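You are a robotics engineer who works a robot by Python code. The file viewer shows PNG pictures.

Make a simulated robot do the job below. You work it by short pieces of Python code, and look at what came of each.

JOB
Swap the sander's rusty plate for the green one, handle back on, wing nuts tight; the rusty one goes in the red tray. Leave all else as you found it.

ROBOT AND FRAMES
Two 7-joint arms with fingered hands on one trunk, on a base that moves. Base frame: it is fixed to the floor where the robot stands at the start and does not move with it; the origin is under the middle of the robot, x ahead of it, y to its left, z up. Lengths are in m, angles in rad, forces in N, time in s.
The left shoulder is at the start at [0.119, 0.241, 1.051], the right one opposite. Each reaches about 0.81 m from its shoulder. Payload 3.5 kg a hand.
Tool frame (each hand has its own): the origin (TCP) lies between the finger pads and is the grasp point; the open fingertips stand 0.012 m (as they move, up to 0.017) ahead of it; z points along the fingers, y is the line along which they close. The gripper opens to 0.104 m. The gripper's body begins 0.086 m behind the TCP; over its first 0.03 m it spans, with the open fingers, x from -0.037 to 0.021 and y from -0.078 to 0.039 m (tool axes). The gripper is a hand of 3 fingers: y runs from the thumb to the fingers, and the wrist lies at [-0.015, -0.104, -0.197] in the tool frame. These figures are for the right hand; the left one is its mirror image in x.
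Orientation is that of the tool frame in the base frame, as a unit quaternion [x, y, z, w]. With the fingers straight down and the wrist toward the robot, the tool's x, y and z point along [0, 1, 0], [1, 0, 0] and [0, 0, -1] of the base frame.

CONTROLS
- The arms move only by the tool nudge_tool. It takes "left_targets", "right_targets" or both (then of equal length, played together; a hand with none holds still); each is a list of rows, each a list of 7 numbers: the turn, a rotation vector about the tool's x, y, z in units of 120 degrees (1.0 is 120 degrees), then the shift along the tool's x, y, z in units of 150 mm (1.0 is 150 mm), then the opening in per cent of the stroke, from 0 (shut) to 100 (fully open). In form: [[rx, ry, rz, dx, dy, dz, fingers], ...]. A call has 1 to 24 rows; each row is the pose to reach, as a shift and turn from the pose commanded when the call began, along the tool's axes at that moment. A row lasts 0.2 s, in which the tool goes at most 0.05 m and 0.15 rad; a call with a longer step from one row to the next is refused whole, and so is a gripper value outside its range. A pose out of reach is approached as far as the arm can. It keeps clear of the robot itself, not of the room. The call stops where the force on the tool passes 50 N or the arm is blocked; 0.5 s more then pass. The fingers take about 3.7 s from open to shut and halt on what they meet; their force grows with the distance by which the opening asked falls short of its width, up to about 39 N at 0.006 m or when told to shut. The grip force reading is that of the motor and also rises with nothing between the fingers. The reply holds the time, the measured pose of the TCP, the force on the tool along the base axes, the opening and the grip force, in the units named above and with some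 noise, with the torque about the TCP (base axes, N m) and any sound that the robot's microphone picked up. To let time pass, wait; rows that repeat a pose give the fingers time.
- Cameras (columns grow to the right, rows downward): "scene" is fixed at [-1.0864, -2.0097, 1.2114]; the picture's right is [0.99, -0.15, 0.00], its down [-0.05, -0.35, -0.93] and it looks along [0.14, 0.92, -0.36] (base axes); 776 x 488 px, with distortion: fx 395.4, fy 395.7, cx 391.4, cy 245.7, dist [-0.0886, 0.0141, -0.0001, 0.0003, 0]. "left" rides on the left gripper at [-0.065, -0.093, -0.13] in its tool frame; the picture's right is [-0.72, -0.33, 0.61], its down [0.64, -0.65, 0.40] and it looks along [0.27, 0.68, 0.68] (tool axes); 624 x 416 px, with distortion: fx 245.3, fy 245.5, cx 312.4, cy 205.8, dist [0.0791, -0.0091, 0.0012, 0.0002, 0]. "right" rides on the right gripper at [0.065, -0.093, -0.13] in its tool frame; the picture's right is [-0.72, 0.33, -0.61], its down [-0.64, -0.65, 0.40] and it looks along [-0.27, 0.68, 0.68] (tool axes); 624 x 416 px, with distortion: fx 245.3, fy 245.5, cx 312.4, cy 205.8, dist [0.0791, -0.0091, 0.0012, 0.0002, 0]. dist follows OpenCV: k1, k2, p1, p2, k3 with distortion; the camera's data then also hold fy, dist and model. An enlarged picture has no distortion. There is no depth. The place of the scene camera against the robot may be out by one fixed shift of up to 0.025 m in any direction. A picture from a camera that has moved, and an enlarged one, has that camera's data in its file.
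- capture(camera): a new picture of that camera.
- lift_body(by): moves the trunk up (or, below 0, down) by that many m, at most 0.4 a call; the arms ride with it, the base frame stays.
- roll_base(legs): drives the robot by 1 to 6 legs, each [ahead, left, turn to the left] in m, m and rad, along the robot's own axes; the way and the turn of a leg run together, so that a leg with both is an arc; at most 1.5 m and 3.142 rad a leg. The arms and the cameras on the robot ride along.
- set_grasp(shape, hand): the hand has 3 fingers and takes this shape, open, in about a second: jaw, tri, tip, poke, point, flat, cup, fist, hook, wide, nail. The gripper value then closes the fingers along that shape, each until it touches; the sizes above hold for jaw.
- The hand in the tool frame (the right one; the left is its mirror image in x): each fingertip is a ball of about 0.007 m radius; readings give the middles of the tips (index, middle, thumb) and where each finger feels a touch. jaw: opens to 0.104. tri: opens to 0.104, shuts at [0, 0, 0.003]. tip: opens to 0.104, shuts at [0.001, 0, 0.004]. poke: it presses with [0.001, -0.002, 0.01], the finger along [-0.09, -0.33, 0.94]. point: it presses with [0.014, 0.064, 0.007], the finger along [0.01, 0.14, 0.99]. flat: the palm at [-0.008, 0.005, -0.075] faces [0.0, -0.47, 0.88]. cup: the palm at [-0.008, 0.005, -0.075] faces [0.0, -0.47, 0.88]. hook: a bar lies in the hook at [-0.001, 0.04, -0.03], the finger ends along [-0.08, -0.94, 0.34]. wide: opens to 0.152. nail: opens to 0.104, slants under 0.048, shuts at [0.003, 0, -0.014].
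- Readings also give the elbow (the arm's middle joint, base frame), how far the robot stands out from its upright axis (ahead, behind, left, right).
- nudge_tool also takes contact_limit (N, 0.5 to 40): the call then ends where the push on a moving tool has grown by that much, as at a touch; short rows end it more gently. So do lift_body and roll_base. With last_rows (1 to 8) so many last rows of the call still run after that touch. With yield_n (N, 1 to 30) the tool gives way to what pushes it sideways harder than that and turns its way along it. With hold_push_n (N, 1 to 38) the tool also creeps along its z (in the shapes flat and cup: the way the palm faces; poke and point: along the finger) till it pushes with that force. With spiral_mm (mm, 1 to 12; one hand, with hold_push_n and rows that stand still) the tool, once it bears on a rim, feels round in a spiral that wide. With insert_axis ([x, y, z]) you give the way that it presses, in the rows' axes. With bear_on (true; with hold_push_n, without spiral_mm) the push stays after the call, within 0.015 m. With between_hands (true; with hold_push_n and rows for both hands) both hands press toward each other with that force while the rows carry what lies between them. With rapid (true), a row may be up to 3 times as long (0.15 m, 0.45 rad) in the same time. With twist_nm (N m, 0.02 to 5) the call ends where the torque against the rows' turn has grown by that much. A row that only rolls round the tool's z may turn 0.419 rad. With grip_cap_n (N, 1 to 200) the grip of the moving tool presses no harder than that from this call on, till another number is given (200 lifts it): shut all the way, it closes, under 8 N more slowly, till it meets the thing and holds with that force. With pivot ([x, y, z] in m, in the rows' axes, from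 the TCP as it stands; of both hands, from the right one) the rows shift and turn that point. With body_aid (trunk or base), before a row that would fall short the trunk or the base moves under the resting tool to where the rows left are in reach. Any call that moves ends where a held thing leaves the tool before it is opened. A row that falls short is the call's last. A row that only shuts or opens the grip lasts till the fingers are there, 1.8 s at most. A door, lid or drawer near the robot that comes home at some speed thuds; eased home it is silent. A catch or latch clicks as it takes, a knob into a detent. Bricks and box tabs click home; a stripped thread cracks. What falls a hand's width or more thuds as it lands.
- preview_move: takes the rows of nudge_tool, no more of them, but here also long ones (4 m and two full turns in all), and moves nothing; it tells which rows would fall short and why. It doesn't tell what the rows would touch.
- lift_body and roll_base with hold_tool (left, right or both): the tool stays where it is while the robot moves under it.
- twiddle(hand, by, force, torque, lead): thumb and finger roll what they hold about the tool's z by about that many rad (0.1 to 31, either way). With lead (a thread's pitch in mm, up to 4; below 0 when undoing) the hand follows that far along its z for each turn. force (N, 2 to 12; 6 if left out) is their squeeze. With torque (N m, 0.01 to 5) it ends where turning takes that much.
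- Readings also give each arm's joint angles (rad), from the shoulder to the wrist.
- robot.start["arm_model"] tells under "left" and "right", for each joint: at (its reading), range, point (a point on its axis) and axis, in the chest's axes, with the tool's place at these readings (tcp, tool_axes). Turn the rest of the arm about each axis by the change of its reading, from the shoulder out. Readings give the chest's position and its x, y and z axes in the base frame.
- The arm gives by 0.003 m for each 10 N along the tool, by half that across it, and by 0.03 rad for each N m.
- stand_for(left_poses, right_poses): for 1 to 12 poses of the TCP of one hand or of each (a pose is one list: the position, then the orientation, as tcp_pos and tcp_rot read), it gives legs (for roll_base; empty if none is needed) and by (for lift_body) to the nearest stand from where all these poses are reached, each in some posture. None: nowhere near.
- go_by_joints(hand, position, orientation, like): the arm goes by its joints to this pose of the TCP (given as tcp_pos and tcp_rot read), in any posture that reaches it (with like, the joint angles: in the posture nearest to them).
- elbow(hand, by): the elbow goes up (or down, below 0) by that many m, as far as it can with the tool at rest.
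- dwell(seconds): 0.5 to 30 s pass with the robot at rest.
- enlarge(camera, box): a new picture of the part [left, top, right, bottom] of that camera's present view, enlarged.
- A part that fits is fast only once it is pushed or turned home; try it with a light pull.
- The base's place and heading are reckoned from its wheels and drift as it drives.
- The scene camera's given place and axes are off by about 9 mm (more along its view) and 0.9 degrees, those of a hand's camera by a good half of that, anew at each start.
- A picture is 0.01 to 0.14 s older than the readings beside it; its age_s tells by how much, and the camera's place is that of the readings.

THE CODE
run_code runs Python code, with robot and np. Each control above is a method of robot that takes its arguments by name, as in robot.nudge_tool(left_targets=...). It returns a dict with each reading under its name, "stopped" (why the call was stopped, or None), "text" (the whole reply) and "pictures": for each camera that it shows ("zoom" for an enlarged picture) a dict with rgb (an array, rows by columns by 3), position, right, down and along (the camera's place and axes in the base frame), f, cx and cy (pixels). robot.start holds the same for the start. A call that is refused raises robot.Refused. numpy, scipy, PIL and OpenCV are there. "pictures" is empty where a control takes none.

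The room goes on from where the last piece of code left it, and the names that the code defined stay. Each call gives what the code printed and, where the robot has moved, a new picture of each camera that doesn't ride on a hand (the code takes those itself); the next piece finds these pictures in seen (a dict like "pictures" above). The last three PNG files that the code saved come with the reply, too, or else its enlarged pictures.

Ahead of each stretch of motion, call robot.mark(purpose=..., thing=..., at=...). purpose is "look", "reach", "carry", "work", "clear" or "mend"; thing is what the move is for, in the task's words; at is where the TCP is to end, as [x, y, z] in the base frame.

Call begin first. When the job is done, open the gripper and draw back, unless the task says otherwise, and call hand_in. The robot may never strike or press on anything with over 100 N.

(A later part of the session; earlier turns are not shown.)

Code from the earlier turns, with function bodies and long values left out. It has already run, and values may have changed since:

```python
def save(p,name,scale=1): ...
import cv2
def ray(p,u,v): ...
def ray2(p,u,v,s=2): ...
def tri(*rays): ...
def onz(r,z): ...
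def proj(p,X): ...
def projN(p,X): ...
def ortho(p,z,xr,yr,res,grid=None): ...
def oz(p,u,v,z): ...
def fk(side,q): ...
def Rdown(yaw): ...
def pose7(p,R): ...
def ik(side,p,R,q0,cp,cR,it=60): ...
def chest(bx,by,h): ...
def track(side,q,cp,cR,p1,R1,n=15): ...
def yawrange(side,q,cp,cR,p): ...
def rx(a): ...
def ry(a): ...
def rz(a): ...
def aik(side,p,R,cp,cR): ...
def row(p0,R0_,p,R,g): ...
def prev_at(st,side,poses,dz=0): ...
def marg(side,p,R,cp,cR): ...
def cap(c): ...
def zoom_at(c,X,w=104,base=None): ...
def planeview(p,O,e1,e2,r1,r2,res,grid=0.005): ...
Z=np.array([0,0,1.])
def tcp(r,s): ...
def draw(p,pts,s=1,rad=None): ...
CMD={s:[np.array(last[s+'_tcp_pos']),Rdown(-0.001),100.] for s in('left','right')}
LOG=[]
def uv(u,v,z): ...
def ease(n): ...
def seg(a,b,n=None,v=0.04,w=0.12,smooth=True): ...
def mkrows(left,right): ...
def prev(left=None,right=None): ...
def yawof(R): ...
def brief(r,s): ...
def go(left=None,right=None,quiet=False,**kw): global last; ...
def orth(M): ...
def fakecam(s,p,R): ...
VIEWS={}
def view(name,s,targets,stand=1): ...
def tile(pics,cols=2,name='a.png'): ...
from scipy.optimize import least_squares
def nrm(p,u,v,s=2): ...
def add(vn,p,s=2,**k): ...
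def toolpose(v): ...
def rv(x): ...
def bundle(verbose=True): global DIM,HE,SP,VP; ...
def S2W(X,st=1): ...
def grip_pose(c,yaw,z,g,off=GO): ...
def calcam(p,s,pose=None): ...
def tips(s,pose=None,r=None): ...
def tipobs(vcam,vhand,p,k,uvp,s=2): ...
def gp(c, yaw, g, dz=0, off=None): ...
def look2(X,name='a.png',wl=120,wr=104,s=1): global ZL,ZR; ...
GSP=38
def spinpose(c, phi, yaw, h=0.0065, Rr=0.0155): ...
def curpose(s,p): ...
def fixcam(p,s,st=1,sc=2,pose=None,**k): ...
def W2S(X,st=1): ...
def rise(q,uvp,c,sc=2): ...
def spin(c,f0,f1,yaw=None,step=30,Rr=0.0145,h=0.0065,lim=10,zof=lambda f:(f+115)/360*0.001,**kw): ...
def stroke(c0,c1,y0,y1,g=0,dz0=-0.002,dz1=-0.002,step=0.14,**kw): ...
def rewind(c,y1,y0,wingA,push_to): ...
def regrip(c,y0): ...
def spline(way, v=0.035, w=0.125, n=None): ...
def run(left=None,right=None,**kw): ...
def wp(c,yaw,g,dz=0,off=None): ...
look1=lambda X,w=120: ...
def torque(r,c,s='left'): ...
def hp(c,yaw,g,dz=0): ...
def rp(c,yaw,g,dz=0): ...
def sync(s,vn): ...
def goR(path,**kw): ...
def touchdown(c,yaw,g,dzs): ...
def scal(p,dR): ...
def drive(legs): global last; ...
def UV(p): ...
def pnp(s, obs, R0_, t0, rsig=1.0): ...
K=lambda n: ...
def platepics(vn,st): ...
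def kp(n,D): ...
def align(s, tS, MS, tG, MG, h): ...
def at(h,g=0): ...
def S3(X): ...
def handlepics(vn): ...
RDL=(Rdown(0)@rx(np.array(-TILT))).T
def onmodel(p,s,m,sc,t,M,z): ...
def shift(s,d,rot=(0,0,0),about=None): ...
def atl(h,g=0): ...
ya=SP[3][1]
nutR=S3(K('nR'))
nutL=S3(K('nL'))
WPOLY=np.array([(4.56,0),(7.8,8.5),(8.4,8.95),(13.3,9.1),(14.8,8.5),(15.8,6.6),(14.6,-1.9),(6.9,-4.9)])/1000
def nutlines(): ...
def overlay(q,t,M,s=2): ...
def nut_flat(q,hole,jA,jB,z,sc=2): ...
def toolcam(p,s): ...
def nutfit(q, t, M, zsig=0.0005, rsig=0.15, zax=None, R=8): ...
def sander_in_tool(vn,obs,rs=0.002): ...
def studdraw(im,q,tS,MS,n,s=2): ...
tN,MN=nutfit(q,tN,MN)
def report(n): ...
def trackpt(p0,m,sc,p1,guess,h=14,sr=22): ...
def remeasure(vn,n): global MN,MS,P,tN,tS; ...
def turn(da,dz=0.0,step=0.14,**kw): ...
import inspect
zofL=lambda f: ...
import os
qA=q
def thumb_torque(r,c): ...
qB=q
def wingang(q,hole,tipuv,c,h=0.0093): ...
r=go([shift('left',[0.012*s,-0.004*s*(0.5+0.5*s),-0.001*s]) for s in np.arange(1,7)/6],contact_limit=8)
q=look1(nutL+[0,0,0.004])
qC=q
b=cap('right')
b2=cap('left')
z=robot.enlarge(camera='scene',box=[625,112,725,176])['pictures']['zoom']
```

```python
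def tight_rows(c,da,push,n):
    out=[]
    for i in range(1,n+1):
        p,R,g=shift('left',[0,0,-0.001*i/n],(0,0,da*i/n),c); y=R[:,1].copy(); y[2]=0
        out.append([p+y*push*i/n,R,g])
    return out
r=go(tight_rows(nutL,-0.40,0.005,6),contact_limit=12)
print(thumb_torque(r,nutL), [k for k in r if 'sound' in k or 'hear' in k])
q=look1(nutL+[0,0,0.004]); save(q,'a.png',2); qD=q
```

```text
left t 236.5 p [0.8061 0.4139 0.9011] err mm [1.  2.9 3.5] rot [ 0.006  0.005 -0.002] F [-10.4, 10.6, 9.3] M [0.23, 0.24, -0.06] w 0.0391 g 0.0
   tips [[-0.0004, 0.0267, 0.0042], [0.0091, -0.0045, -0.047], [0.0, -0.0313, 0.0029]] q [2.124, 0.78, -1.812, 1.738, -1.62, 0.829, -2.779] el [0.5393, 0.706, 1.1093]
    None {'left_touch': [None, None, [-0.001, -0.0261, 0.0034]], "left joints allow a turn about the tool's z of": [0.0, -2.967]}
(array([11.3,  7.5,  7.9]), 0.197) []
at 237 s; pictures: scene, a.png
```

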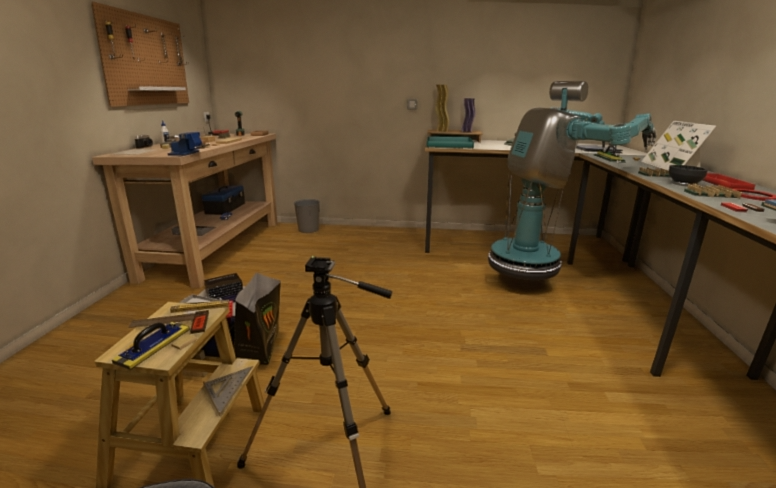

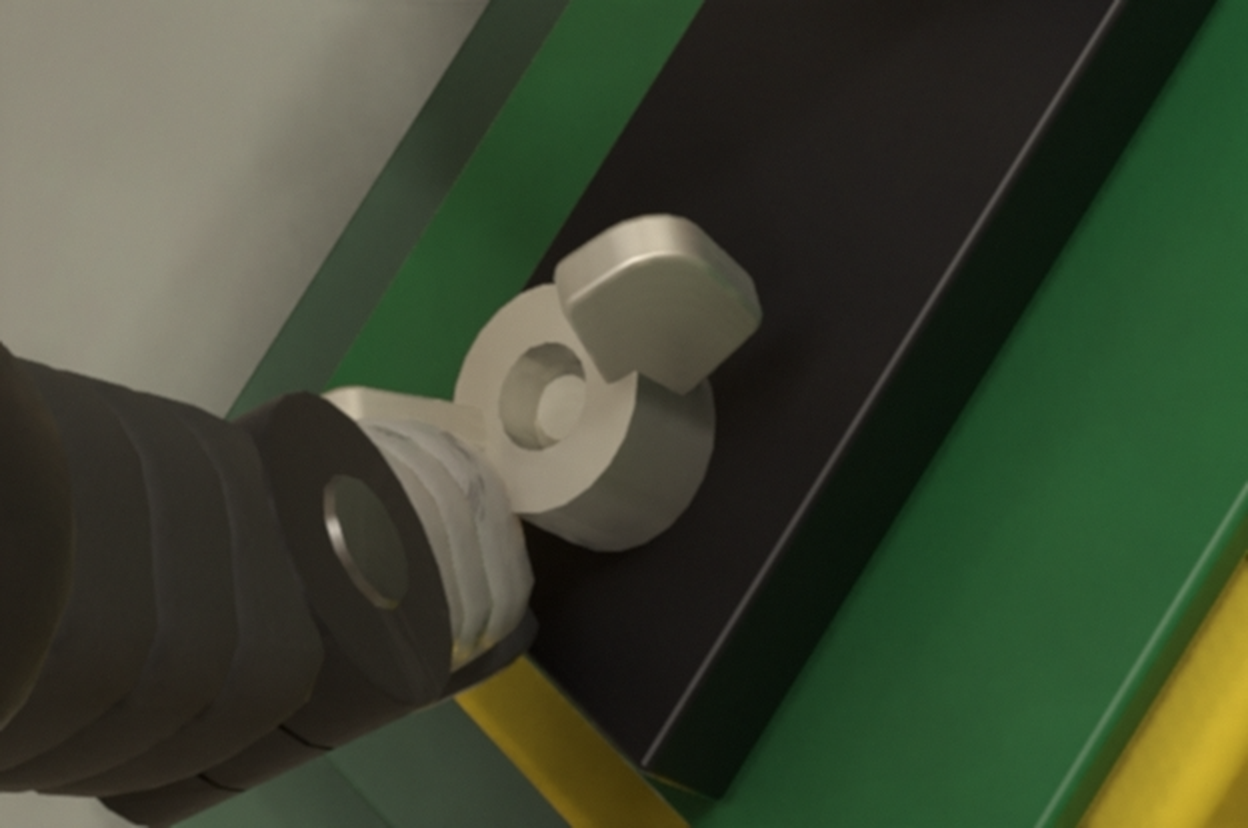

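```python
rows=[]
for i in range(1,5):
    p,R,g=shift('left',[0,0,0.003*i/4],(0,0,0.25*i/4),nutL); y=R[:,1].copy(); y[2]=0
    rows.append([p-y*0.011*i/4,R,g])
robot.mark(purpose="clear",thing="left wing nut",at=[float(x) for x in rows[-1][0]])
r=go(rows)
print(r.get('left_touch'))
q=look1(nutL+[0,0,0.004]); save(q,'a.png',2); qE=q
```

```text
left t 237.8 p [0.7994 0.4247 0.9011] err mm [2.7 1.2 0.5] rot [ 0.005 -0.003 -0.004] F [-6.5, 5.4, 1.4] M [0.04, 0.04, -0.03] w 0.0342 g 0.1
   tips [[-0.0004, 0.0267, 0.0042], [0.0091, -0.0045, -0.047], [0.0006, -0.0203, 0.002]] q [2.192, 0.796, -1.881, 1.864, -1.857, 0.899, -2.334] el [0.5323, 0.708, 1.1208]
    None {'left_touch': [None, None, [-0.0033, -0.0171, 0.0037]], "left joints allow a turn about the tool's z of": [0.349, -2.793]}
[None, None, [-0.0033, -0.0171, 0.0037]]
at 238 s; pictures: scene, a.png
```

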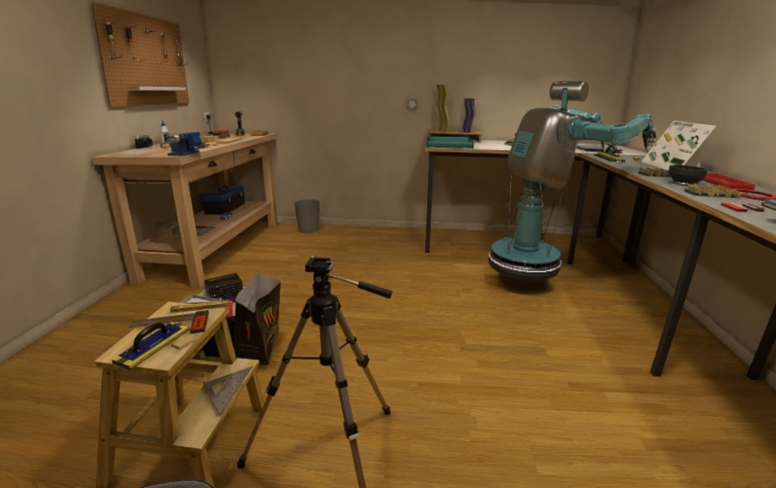

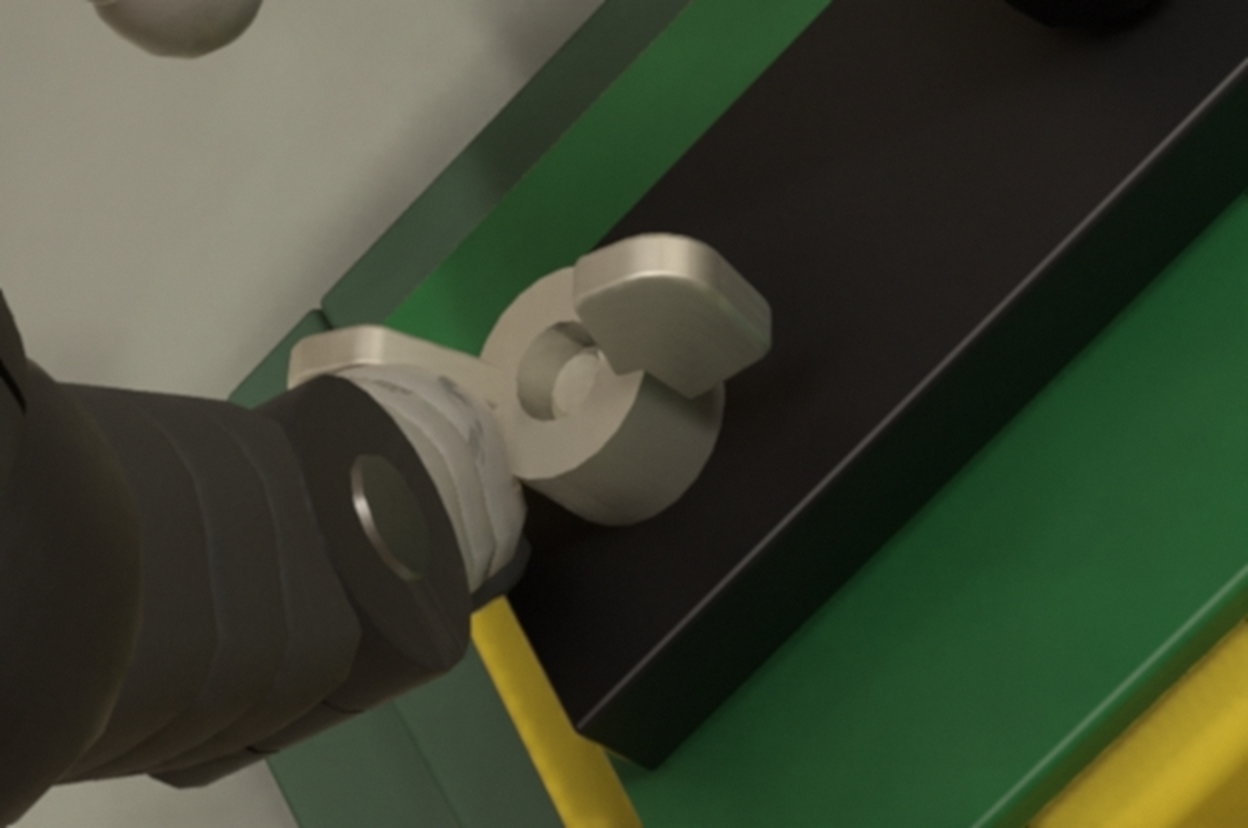

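```python
cF=S3([-0.0175,-0.174,0]); cF[2]=0.8563
PR=view('R15','right',[(cF,104),(nutR-[0,0,0.005],104)],3)
save(PR[0],'a.png',2); save(PR[1],'b.png',2)
```

```text
at 238 s; pictures: a.png, b.png
```

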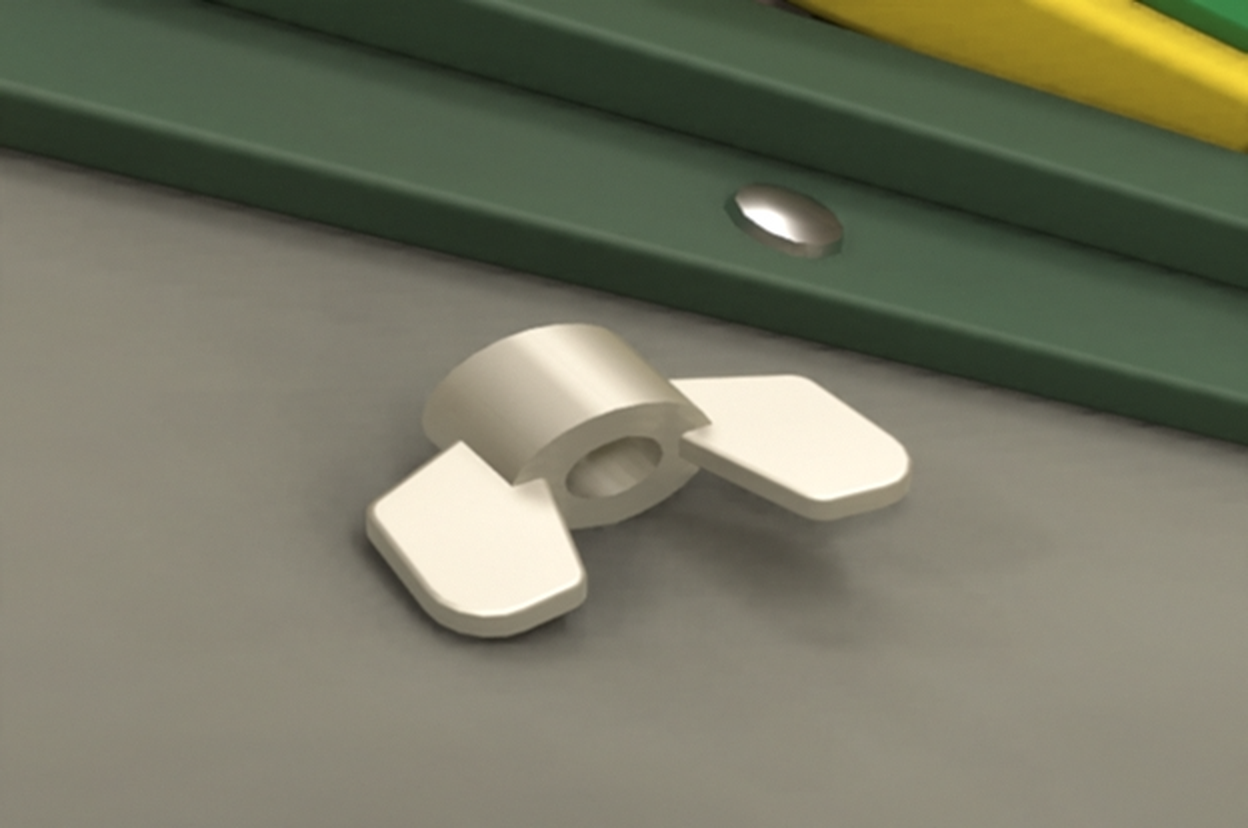

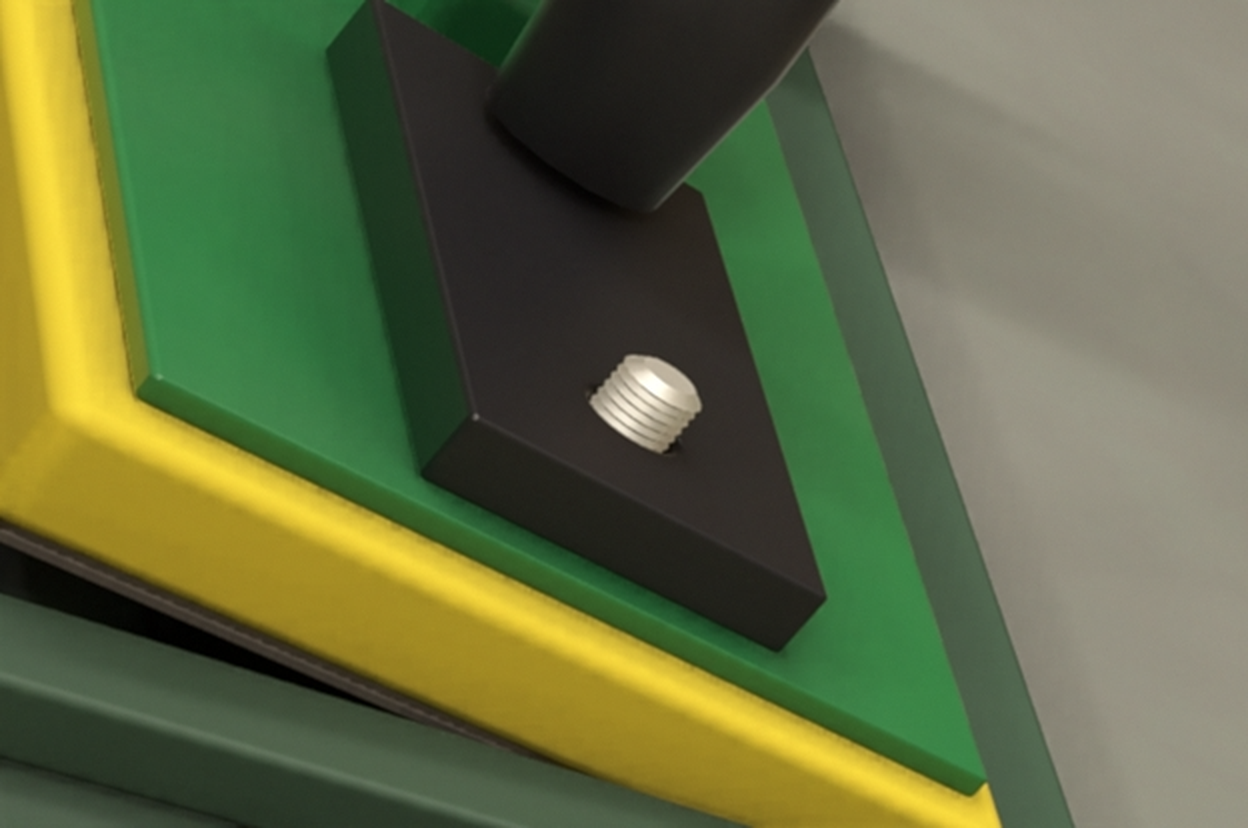

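```python
a=np.asarray(VIEWS['R14']['full']['rgb'])[0:200,0:220]; b=np.asarray(VIEWS['R15']['full']['rgb'])[0:200,0:220]
im=np.concatenate([a,b],1).astype(np.uint8); im=cv2.resize(im,None,fx=3.2,fy=3.2,interpolation=cv2.INTER_CUBIC)
from PIL import Image
Image.fromarray(im).save('a.png')
save(cap('left'),'b.png',2)
print(VIEWS['R14']['full']['position'],VIEWS['R15']['full']['position'])
```

```text
[ 0.5479 -0.0503  1.0618] [ 0.5464 -0.0497  1.0626]
at 238 s; pictures: a.png, b.png
```

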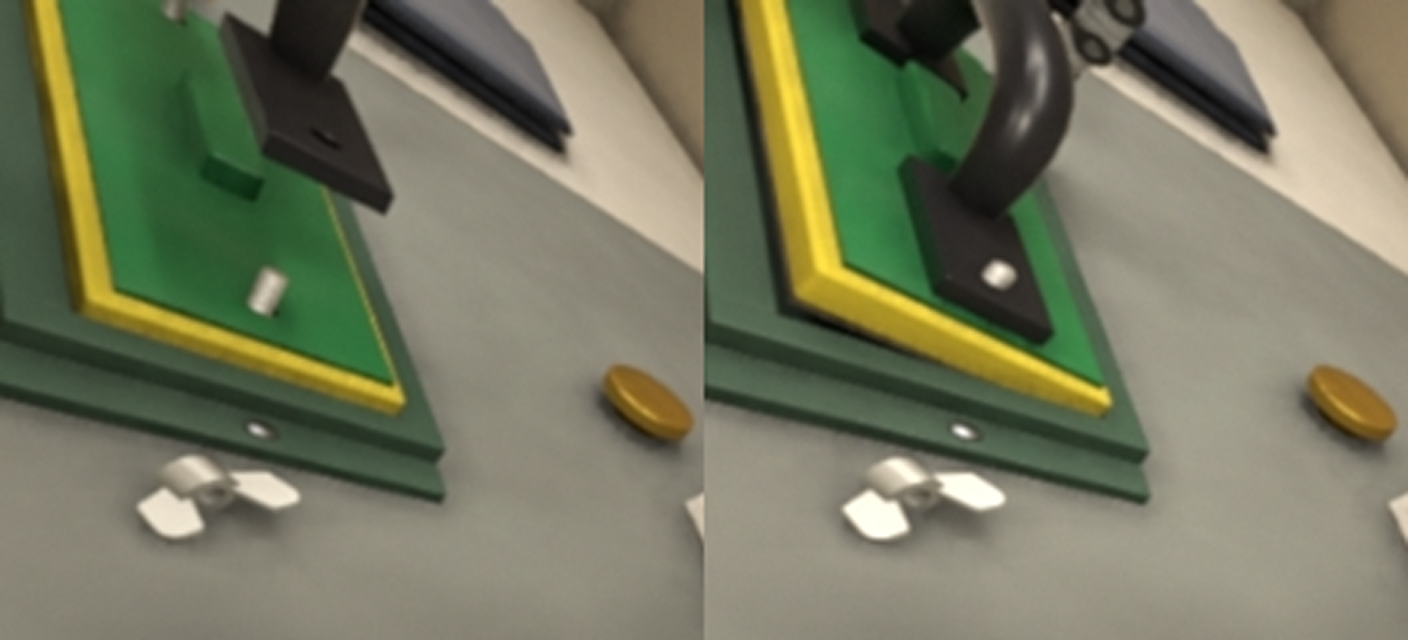

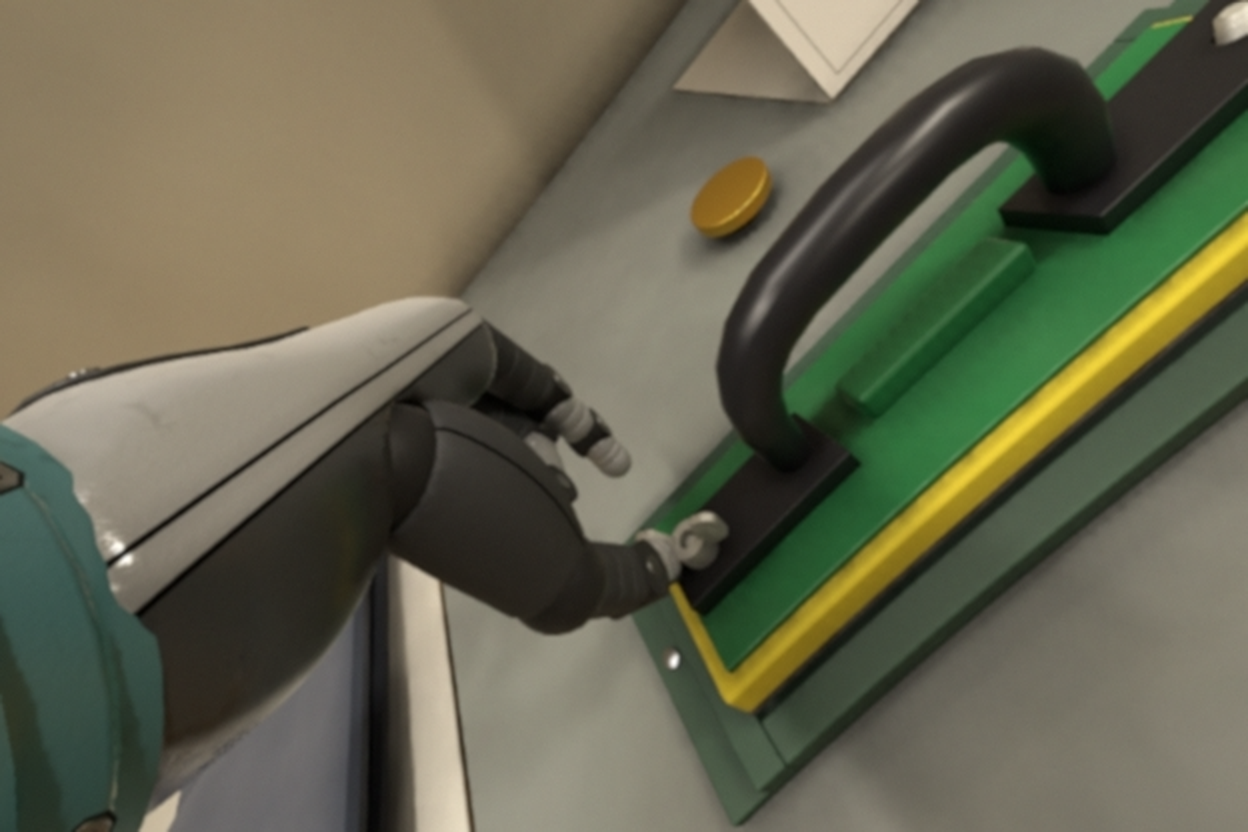

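```python
rows=[shift('left',[-0.017*s,0.003*s,0.0],(0,0,0.10*s),nutL) for s in np.arange(1,8)/7]
robot.mark(purpose="clear",thing="left wing nut",at=[float(x) for x in rows[-1][0]])
r=go(rows)
print(r.get('left_touch'))
q=look1(nutL+[0,0,0.004]); save(q,'a.png',2); qF=q
save(cap('right'),'b.png',2)
```

```text
left t 240.2 p [0.7838 0.4343 0.9005] err mm [ 2.9  1.1 -0.1] rot [ 0.001 -0.003 -0.007] F [-1.6, 0.4, 0.1] M [-0.04, -0.03, -0.01] w 0.0382 g 0.0
   tips [[-0.0004, 0.0267, 0.0042], [0.0091, -0.0045, -0.047], [-0.0005, -0.0275, 0.0029]] q [2.21, 0.834, -1.885, 1.962, -1.939, 0.97, -2.168] el [0.526, 0.7161, 1.1216]
    None {"left joints allow a turn about the tool's z of": [0.349, -5.585]}
None
at 240 s; pictures: scene, a.png, b.png
```

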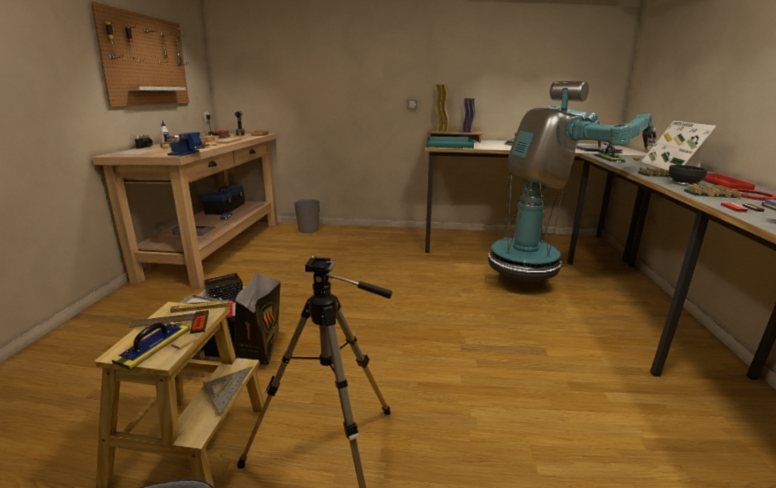

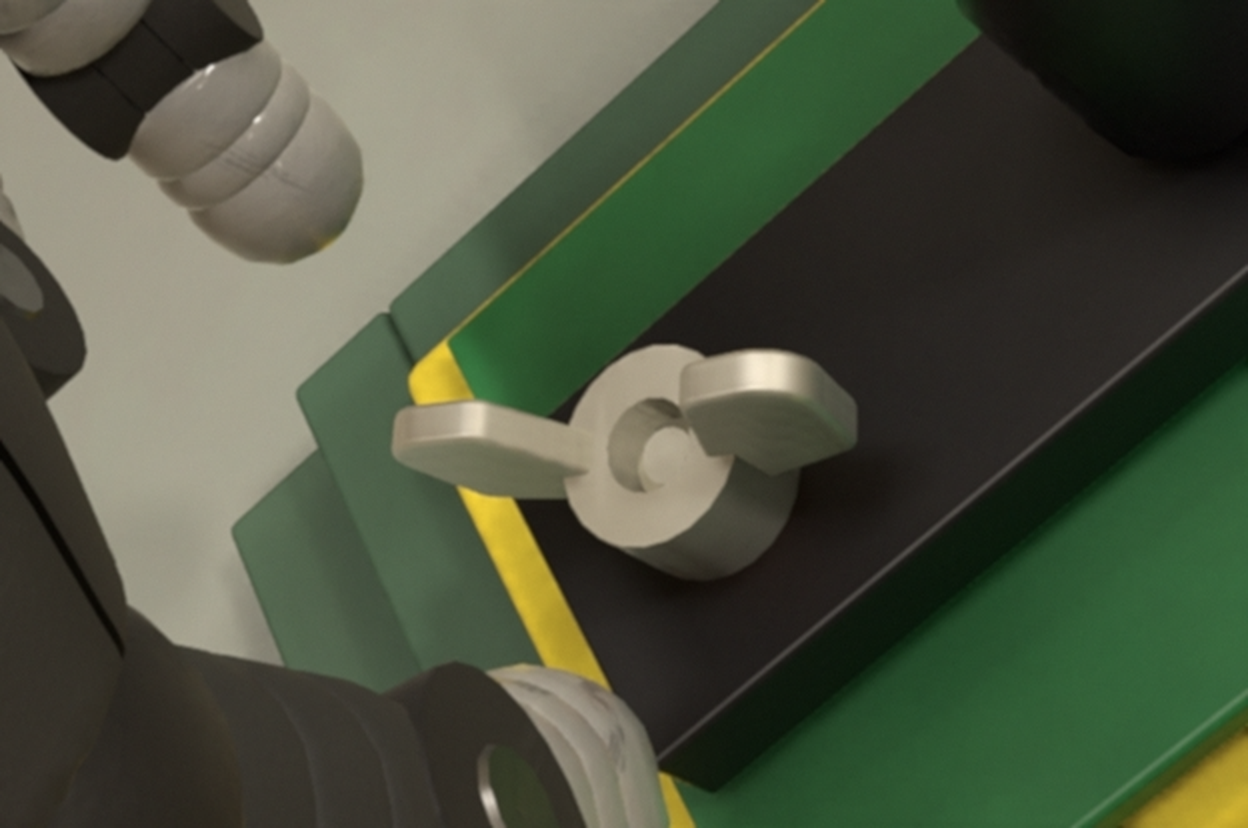

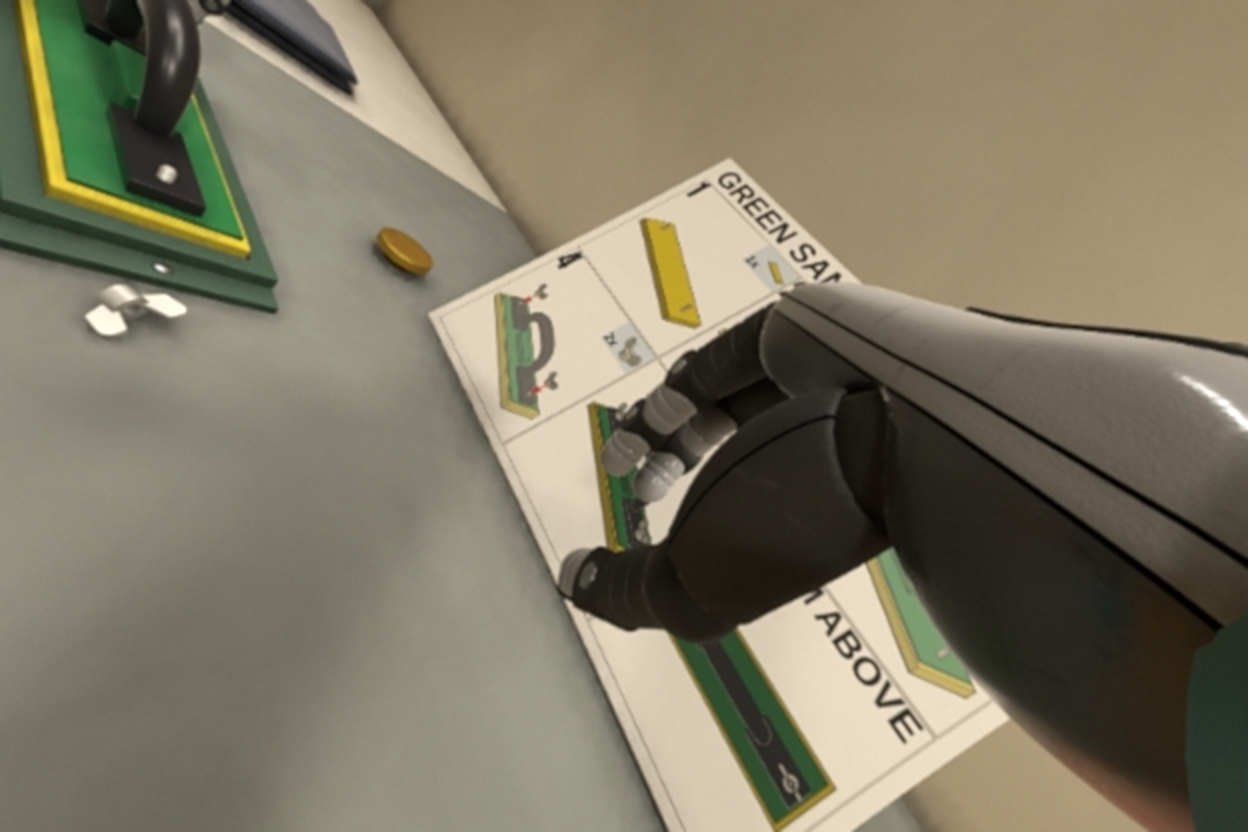

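```python
PR=view('R16','right',[(cF,104),(nutR-[0,0,0.005],104)],3)
save(PR[0],'a.png',2); save(PR[1],'b.png',2)
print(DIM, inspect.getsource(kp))
```

```text
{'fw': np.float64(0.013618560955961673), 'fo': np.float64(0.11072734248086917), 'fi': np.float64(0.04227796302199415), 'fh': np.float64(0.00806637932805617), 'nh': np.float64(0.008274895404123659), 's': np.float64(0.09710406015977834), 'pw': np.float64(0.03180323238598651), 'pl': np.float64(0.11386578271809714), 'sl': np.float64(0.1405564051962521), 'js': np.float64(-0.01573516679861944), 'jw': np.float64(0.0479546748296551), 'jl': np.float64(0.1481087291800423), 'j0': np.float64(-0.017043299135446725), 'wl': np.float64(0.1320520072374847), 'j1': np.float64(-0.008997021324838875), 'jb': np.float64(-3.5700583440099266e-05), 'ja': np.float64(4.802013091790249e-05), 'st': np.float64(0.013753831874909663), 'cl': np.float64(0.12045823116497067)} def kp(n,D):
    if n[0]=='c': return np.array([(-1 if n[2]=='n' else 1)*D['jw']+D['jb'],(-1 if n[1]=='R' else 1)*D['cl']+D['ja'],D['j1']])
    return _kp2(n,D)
at 240 s; pictures: a.png, b.png
```

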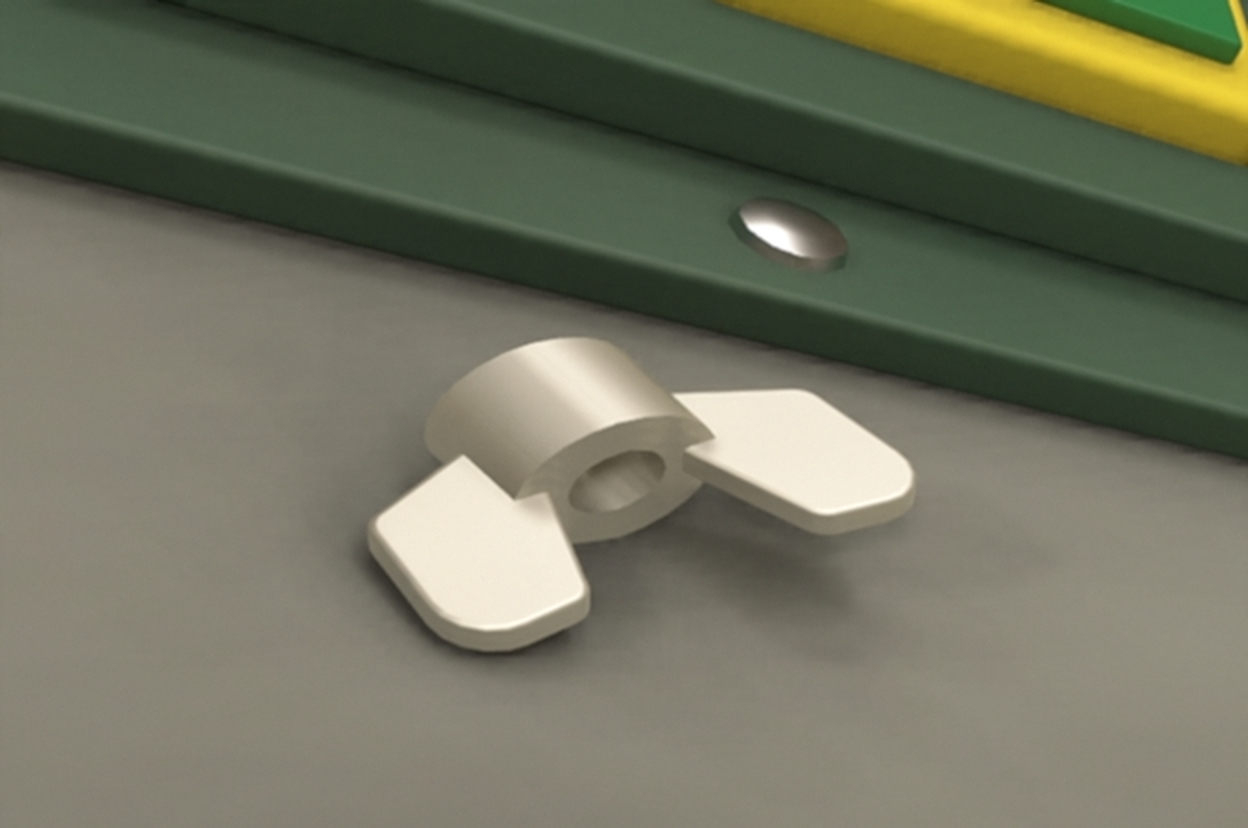

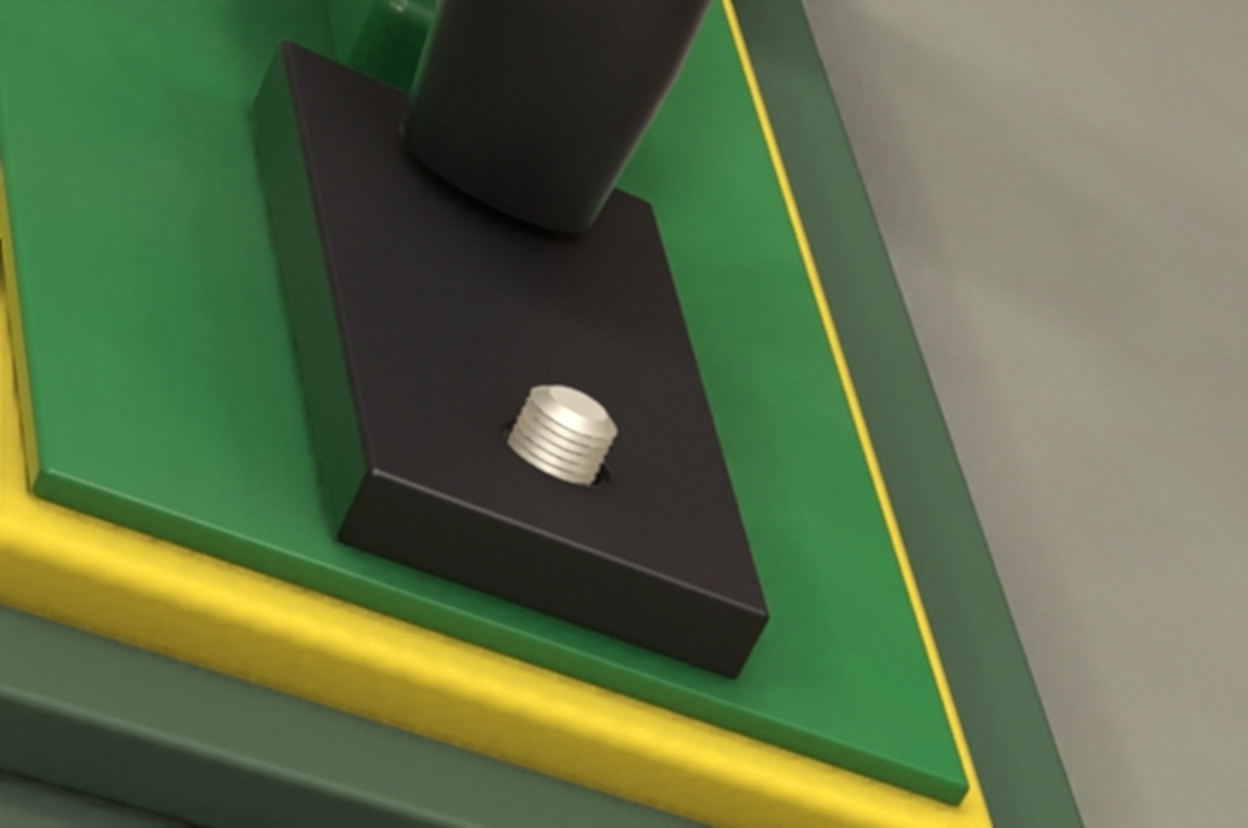

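```python
tp=toolpose(VIEWS['R16']); q0=calcam(PR[0],'right',tp); q1=calcam(PR[1],'right',tp)
px=lambda q,X: (proj(q,X)+0.5)*2-0.5
obs=[(q1,(46,470),(-0.0313,-0.114,0)),(q1,(968,787),(0.0318,-0.1142,0)),(q1,(375,472),(-DIM['fw'],-DIM['fo'],DIM['fh'])),(q1,(768,615),(DIM['fw'],-DIM['fo'],DIM['fh'])),(q1,(283,41),(-DIM['fw'],-DIM['fi'],DIM['fh'])),(q1,(652,204),(DIM['fw'],-DIM['fi'],DIM['fh'])),(q0,(790,230),(0,-DIM['sl'],DIM['js']))]
f=lambda x: np.r_[np.concatenate([px(q,S3(X)+x)-m for q,m,X in obs]),x/0.001]
r_=least_squares(f,np.zeros(3),x_scale=0.001); print(r_.x*1000,np.round(r_.fun[:-3],1)); dS=r_.x
for q in(q0,q1): q['position']=q['position']-dS
ZB=0.8493
def lying(x):
    a=x[2]+ya; ax=np.array([np.cos(a),np.sin(a),0]); b=np.array([-np.sin(a),np.cos(a),0]); y=np.cos(x[3])*b+np.sin(x[3])*Z
    t=S3([x[0],x[1],0]); t[2]=ZB+0.00705+x[4]
    return t,np.c_[np.cross(y,ax),y,ax]
pts=[((0,0,0),(617,481)),((-0.0015,0.0046,0),(686,447)),((-0.0015,0.0081,0.0087),(820,515)),((-0.0015,0.0146,-0.0019),(806,390)),((-0.0015,0.0069,-0.0049),(673,394)),((-0.0015,0.0069,0),(715,438)),
     ((-0.0015,-0.0046,0),(548,494)),((-0.0015,-0.0081,0.0087),(586,596)),((-0.0015,-0.0146,-0.0019),(372,524)),((-0.0015,-0.0069,-0.0049),(464,455)),((-0.0015,-0.0069,0),(515,499))]
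def f(x):
    t,M=lying(x); return np.r_[np.concatenate([px(q0,t+M@np.array(X))-m for X,m in pts]),x[4]/0.0001]
r_=least_squares(f,[-0.015,-0.177,-0.96,0.35,0],x_scale=[.001,.001,.1,.1,.001]); print(r_.x,np.degrees(r_.x[2:4]),np.round(r_.fun,1)); xF=r_.x
tF,MF=lying(xF); print(tF,MF)
Image.fromarray(overlay(q0,tF,MF,2)).save('a.png')
for m in((0,163),(620,300),(1240,455)): print('jig foot',W2S(onz(ray2(q0,*m),ZB),3))
```

```text
[-0.1859 -0.376   0.5683] [ 1.4  1.  -0.6 -1.9 -0.9  1.1  0.   1.2  1.2 -1.6 -3.  -1.6  1.2  1.1]
[-0.0143 -0.1772 -1.0273  0.3463 -0.0001] [-58.8599  19.8435] [ 1.9  1.5 -0.1  2.2  3.1 -0.3  1.3 -2.  -3.7 -1.3  3.9  0.9  0.9 -2.1  1.2 -1.8 -2.8 -1.6 -3.  -0.1 -1.7  4.  -1.1]
[0.6875 0.161  0.8562] [[ 0.3266  0.9051  0.272 ]
 [ 0.0923  0.2559 -0.9623]
 [-0.9406  0.3395  0.    ]]
jig foot [-0.0438 -0.1479 -0.0228]
jig foot [-0.0096 -0.1463 -0.0228]
jig foot [ 0.0346 -0.1471 -0.0228]
at 240 s; pictures: a.png
```

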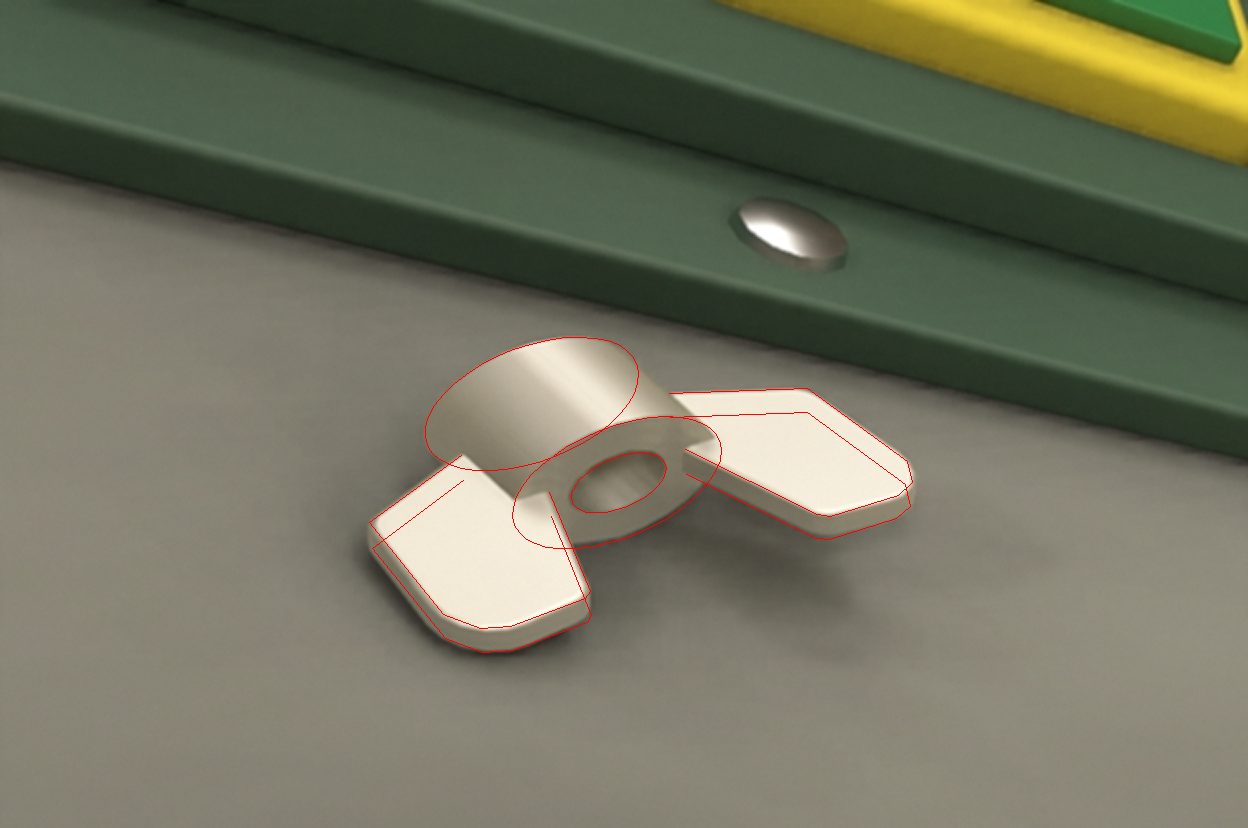

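```python
aF=MF[:,2].copy(); piv=tF-0.0082*aF; piv[2]=ZB
GT=58; THT=np.array([0.0003,-0.038,0.0027]); yT=ya-0.80
RT=Rdown(yT)@rx(np.array(0.03))
def thp(s,h,lat=0): # thumb ball centre s along the axis from the pivot, h over the bench
    return [piv+s*aF+lat*np.cross(Z,aF)+[0,0,h]-RT@THT,RT,GT]
hov=thp(0.003,0.034)
c=CMD['left']
w1=[c[0]+[0,0,0.035],c[1],GSP+4]
w2=[S3([-0.015,0.05,0.100]),Rdown(ya-0.2)@rx(np.array(-0.04)),48]
w3=[S3([-0.005,-0.12,0.095]),Rdown(ya-0.6)@rx(np.array(0.0)),GT]
w4=[hov[0]+[0,0,0.025],RT,GT]
path=spline([c,w1,w2,w3,w4,hov],v=0.03); print(len(path),hov[0])
prev(path+[thp(0.003,0.02),thp(-0.014,0.019)])
```

```text
16 [0.7041 0.1325 0.8849]
every row is in reach
left fingertips at the last pose, as now bent (base frame): [[0.716, 0.125, 0.865], [0.71, 0.156, 0.917], [0.69, 0.173, 0.867]]
at 240 s; pictures: scene
```

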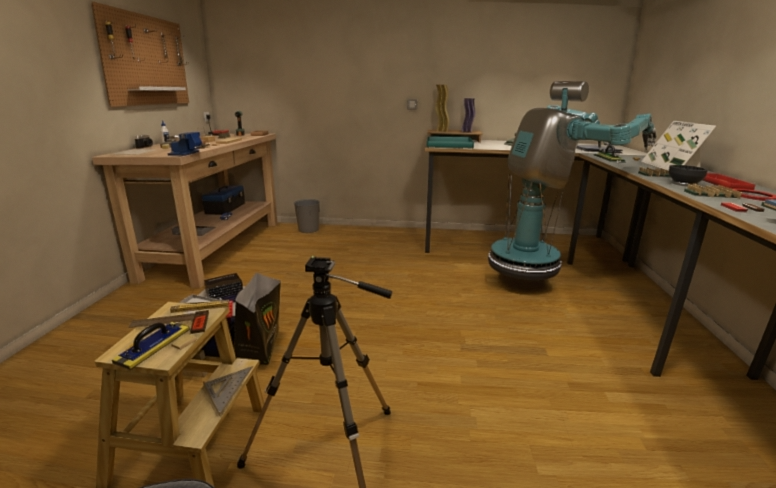

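```python
print([np.round(W2S(p[0],3),3).tolist() for p in path])
robot.mark(purpose="mend",thing="right wing nut (lying on its side: stand it up)",at=[float(x) for x in thp(0.003,0.021)[0]])
r=go(path)
PL=view('L24','left',[(tF+[0,0,0.012],120)],3); PR=view('R17','right',[(tF+[0,0,0.014],104)],3)
save(PL[0],'a.png',2); save(PR[0],'b.png',2); save(VIEWS['R17']['full'],'c.png',2)
```

```text
[[0.004, 0.11, 0.045], [0.004, 0.11, 0.062], [0.001, 0.103, 0.077], [-0.008, 0.079, 0.093], [-0.015, 0.05, 0.1], [-0.016, 0.022, 0.1], [-0.016, -0.01, 0.099], [-0.014, -0.044, 0.099], [-0.011, -0.077, 0.097], [-0.007, -0.108, 0.096], [-0.002, -0.136, 0.092], [0.003, -0.166, 0.078], [0.007, -0.189, 0.061], [0.009, -0.199, 0.044], [0.009, -0.2, 0.028], [0.009, -0.2, 0.013]]
left t 243.8 p [0.7056 0.1318 0.8835] err mm [ 1.5 -0.7 -1.4] rot [ 0.001  0.001 -0.002] F [-0.5, -1.0, -0.2] M [-0.02, 0.0, 0.01] w 0.0588 g 0.0
   tips [[0.0002, 0.0366, 0.0047], [0.0091, -0.0045, -0.047], [-0.0003, -0.0384, 0.0033]] q [2.075, 0.045, -1.733, 1.503, -1.604, 0.873, -2.667] el [0.6074, 0.4949, 1.1141]
    None {"left joints allow a turn about the tool's z of": [0.175, -1.571]}
at 244 s; pictures: scene, a.png, b.png, c.png
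```

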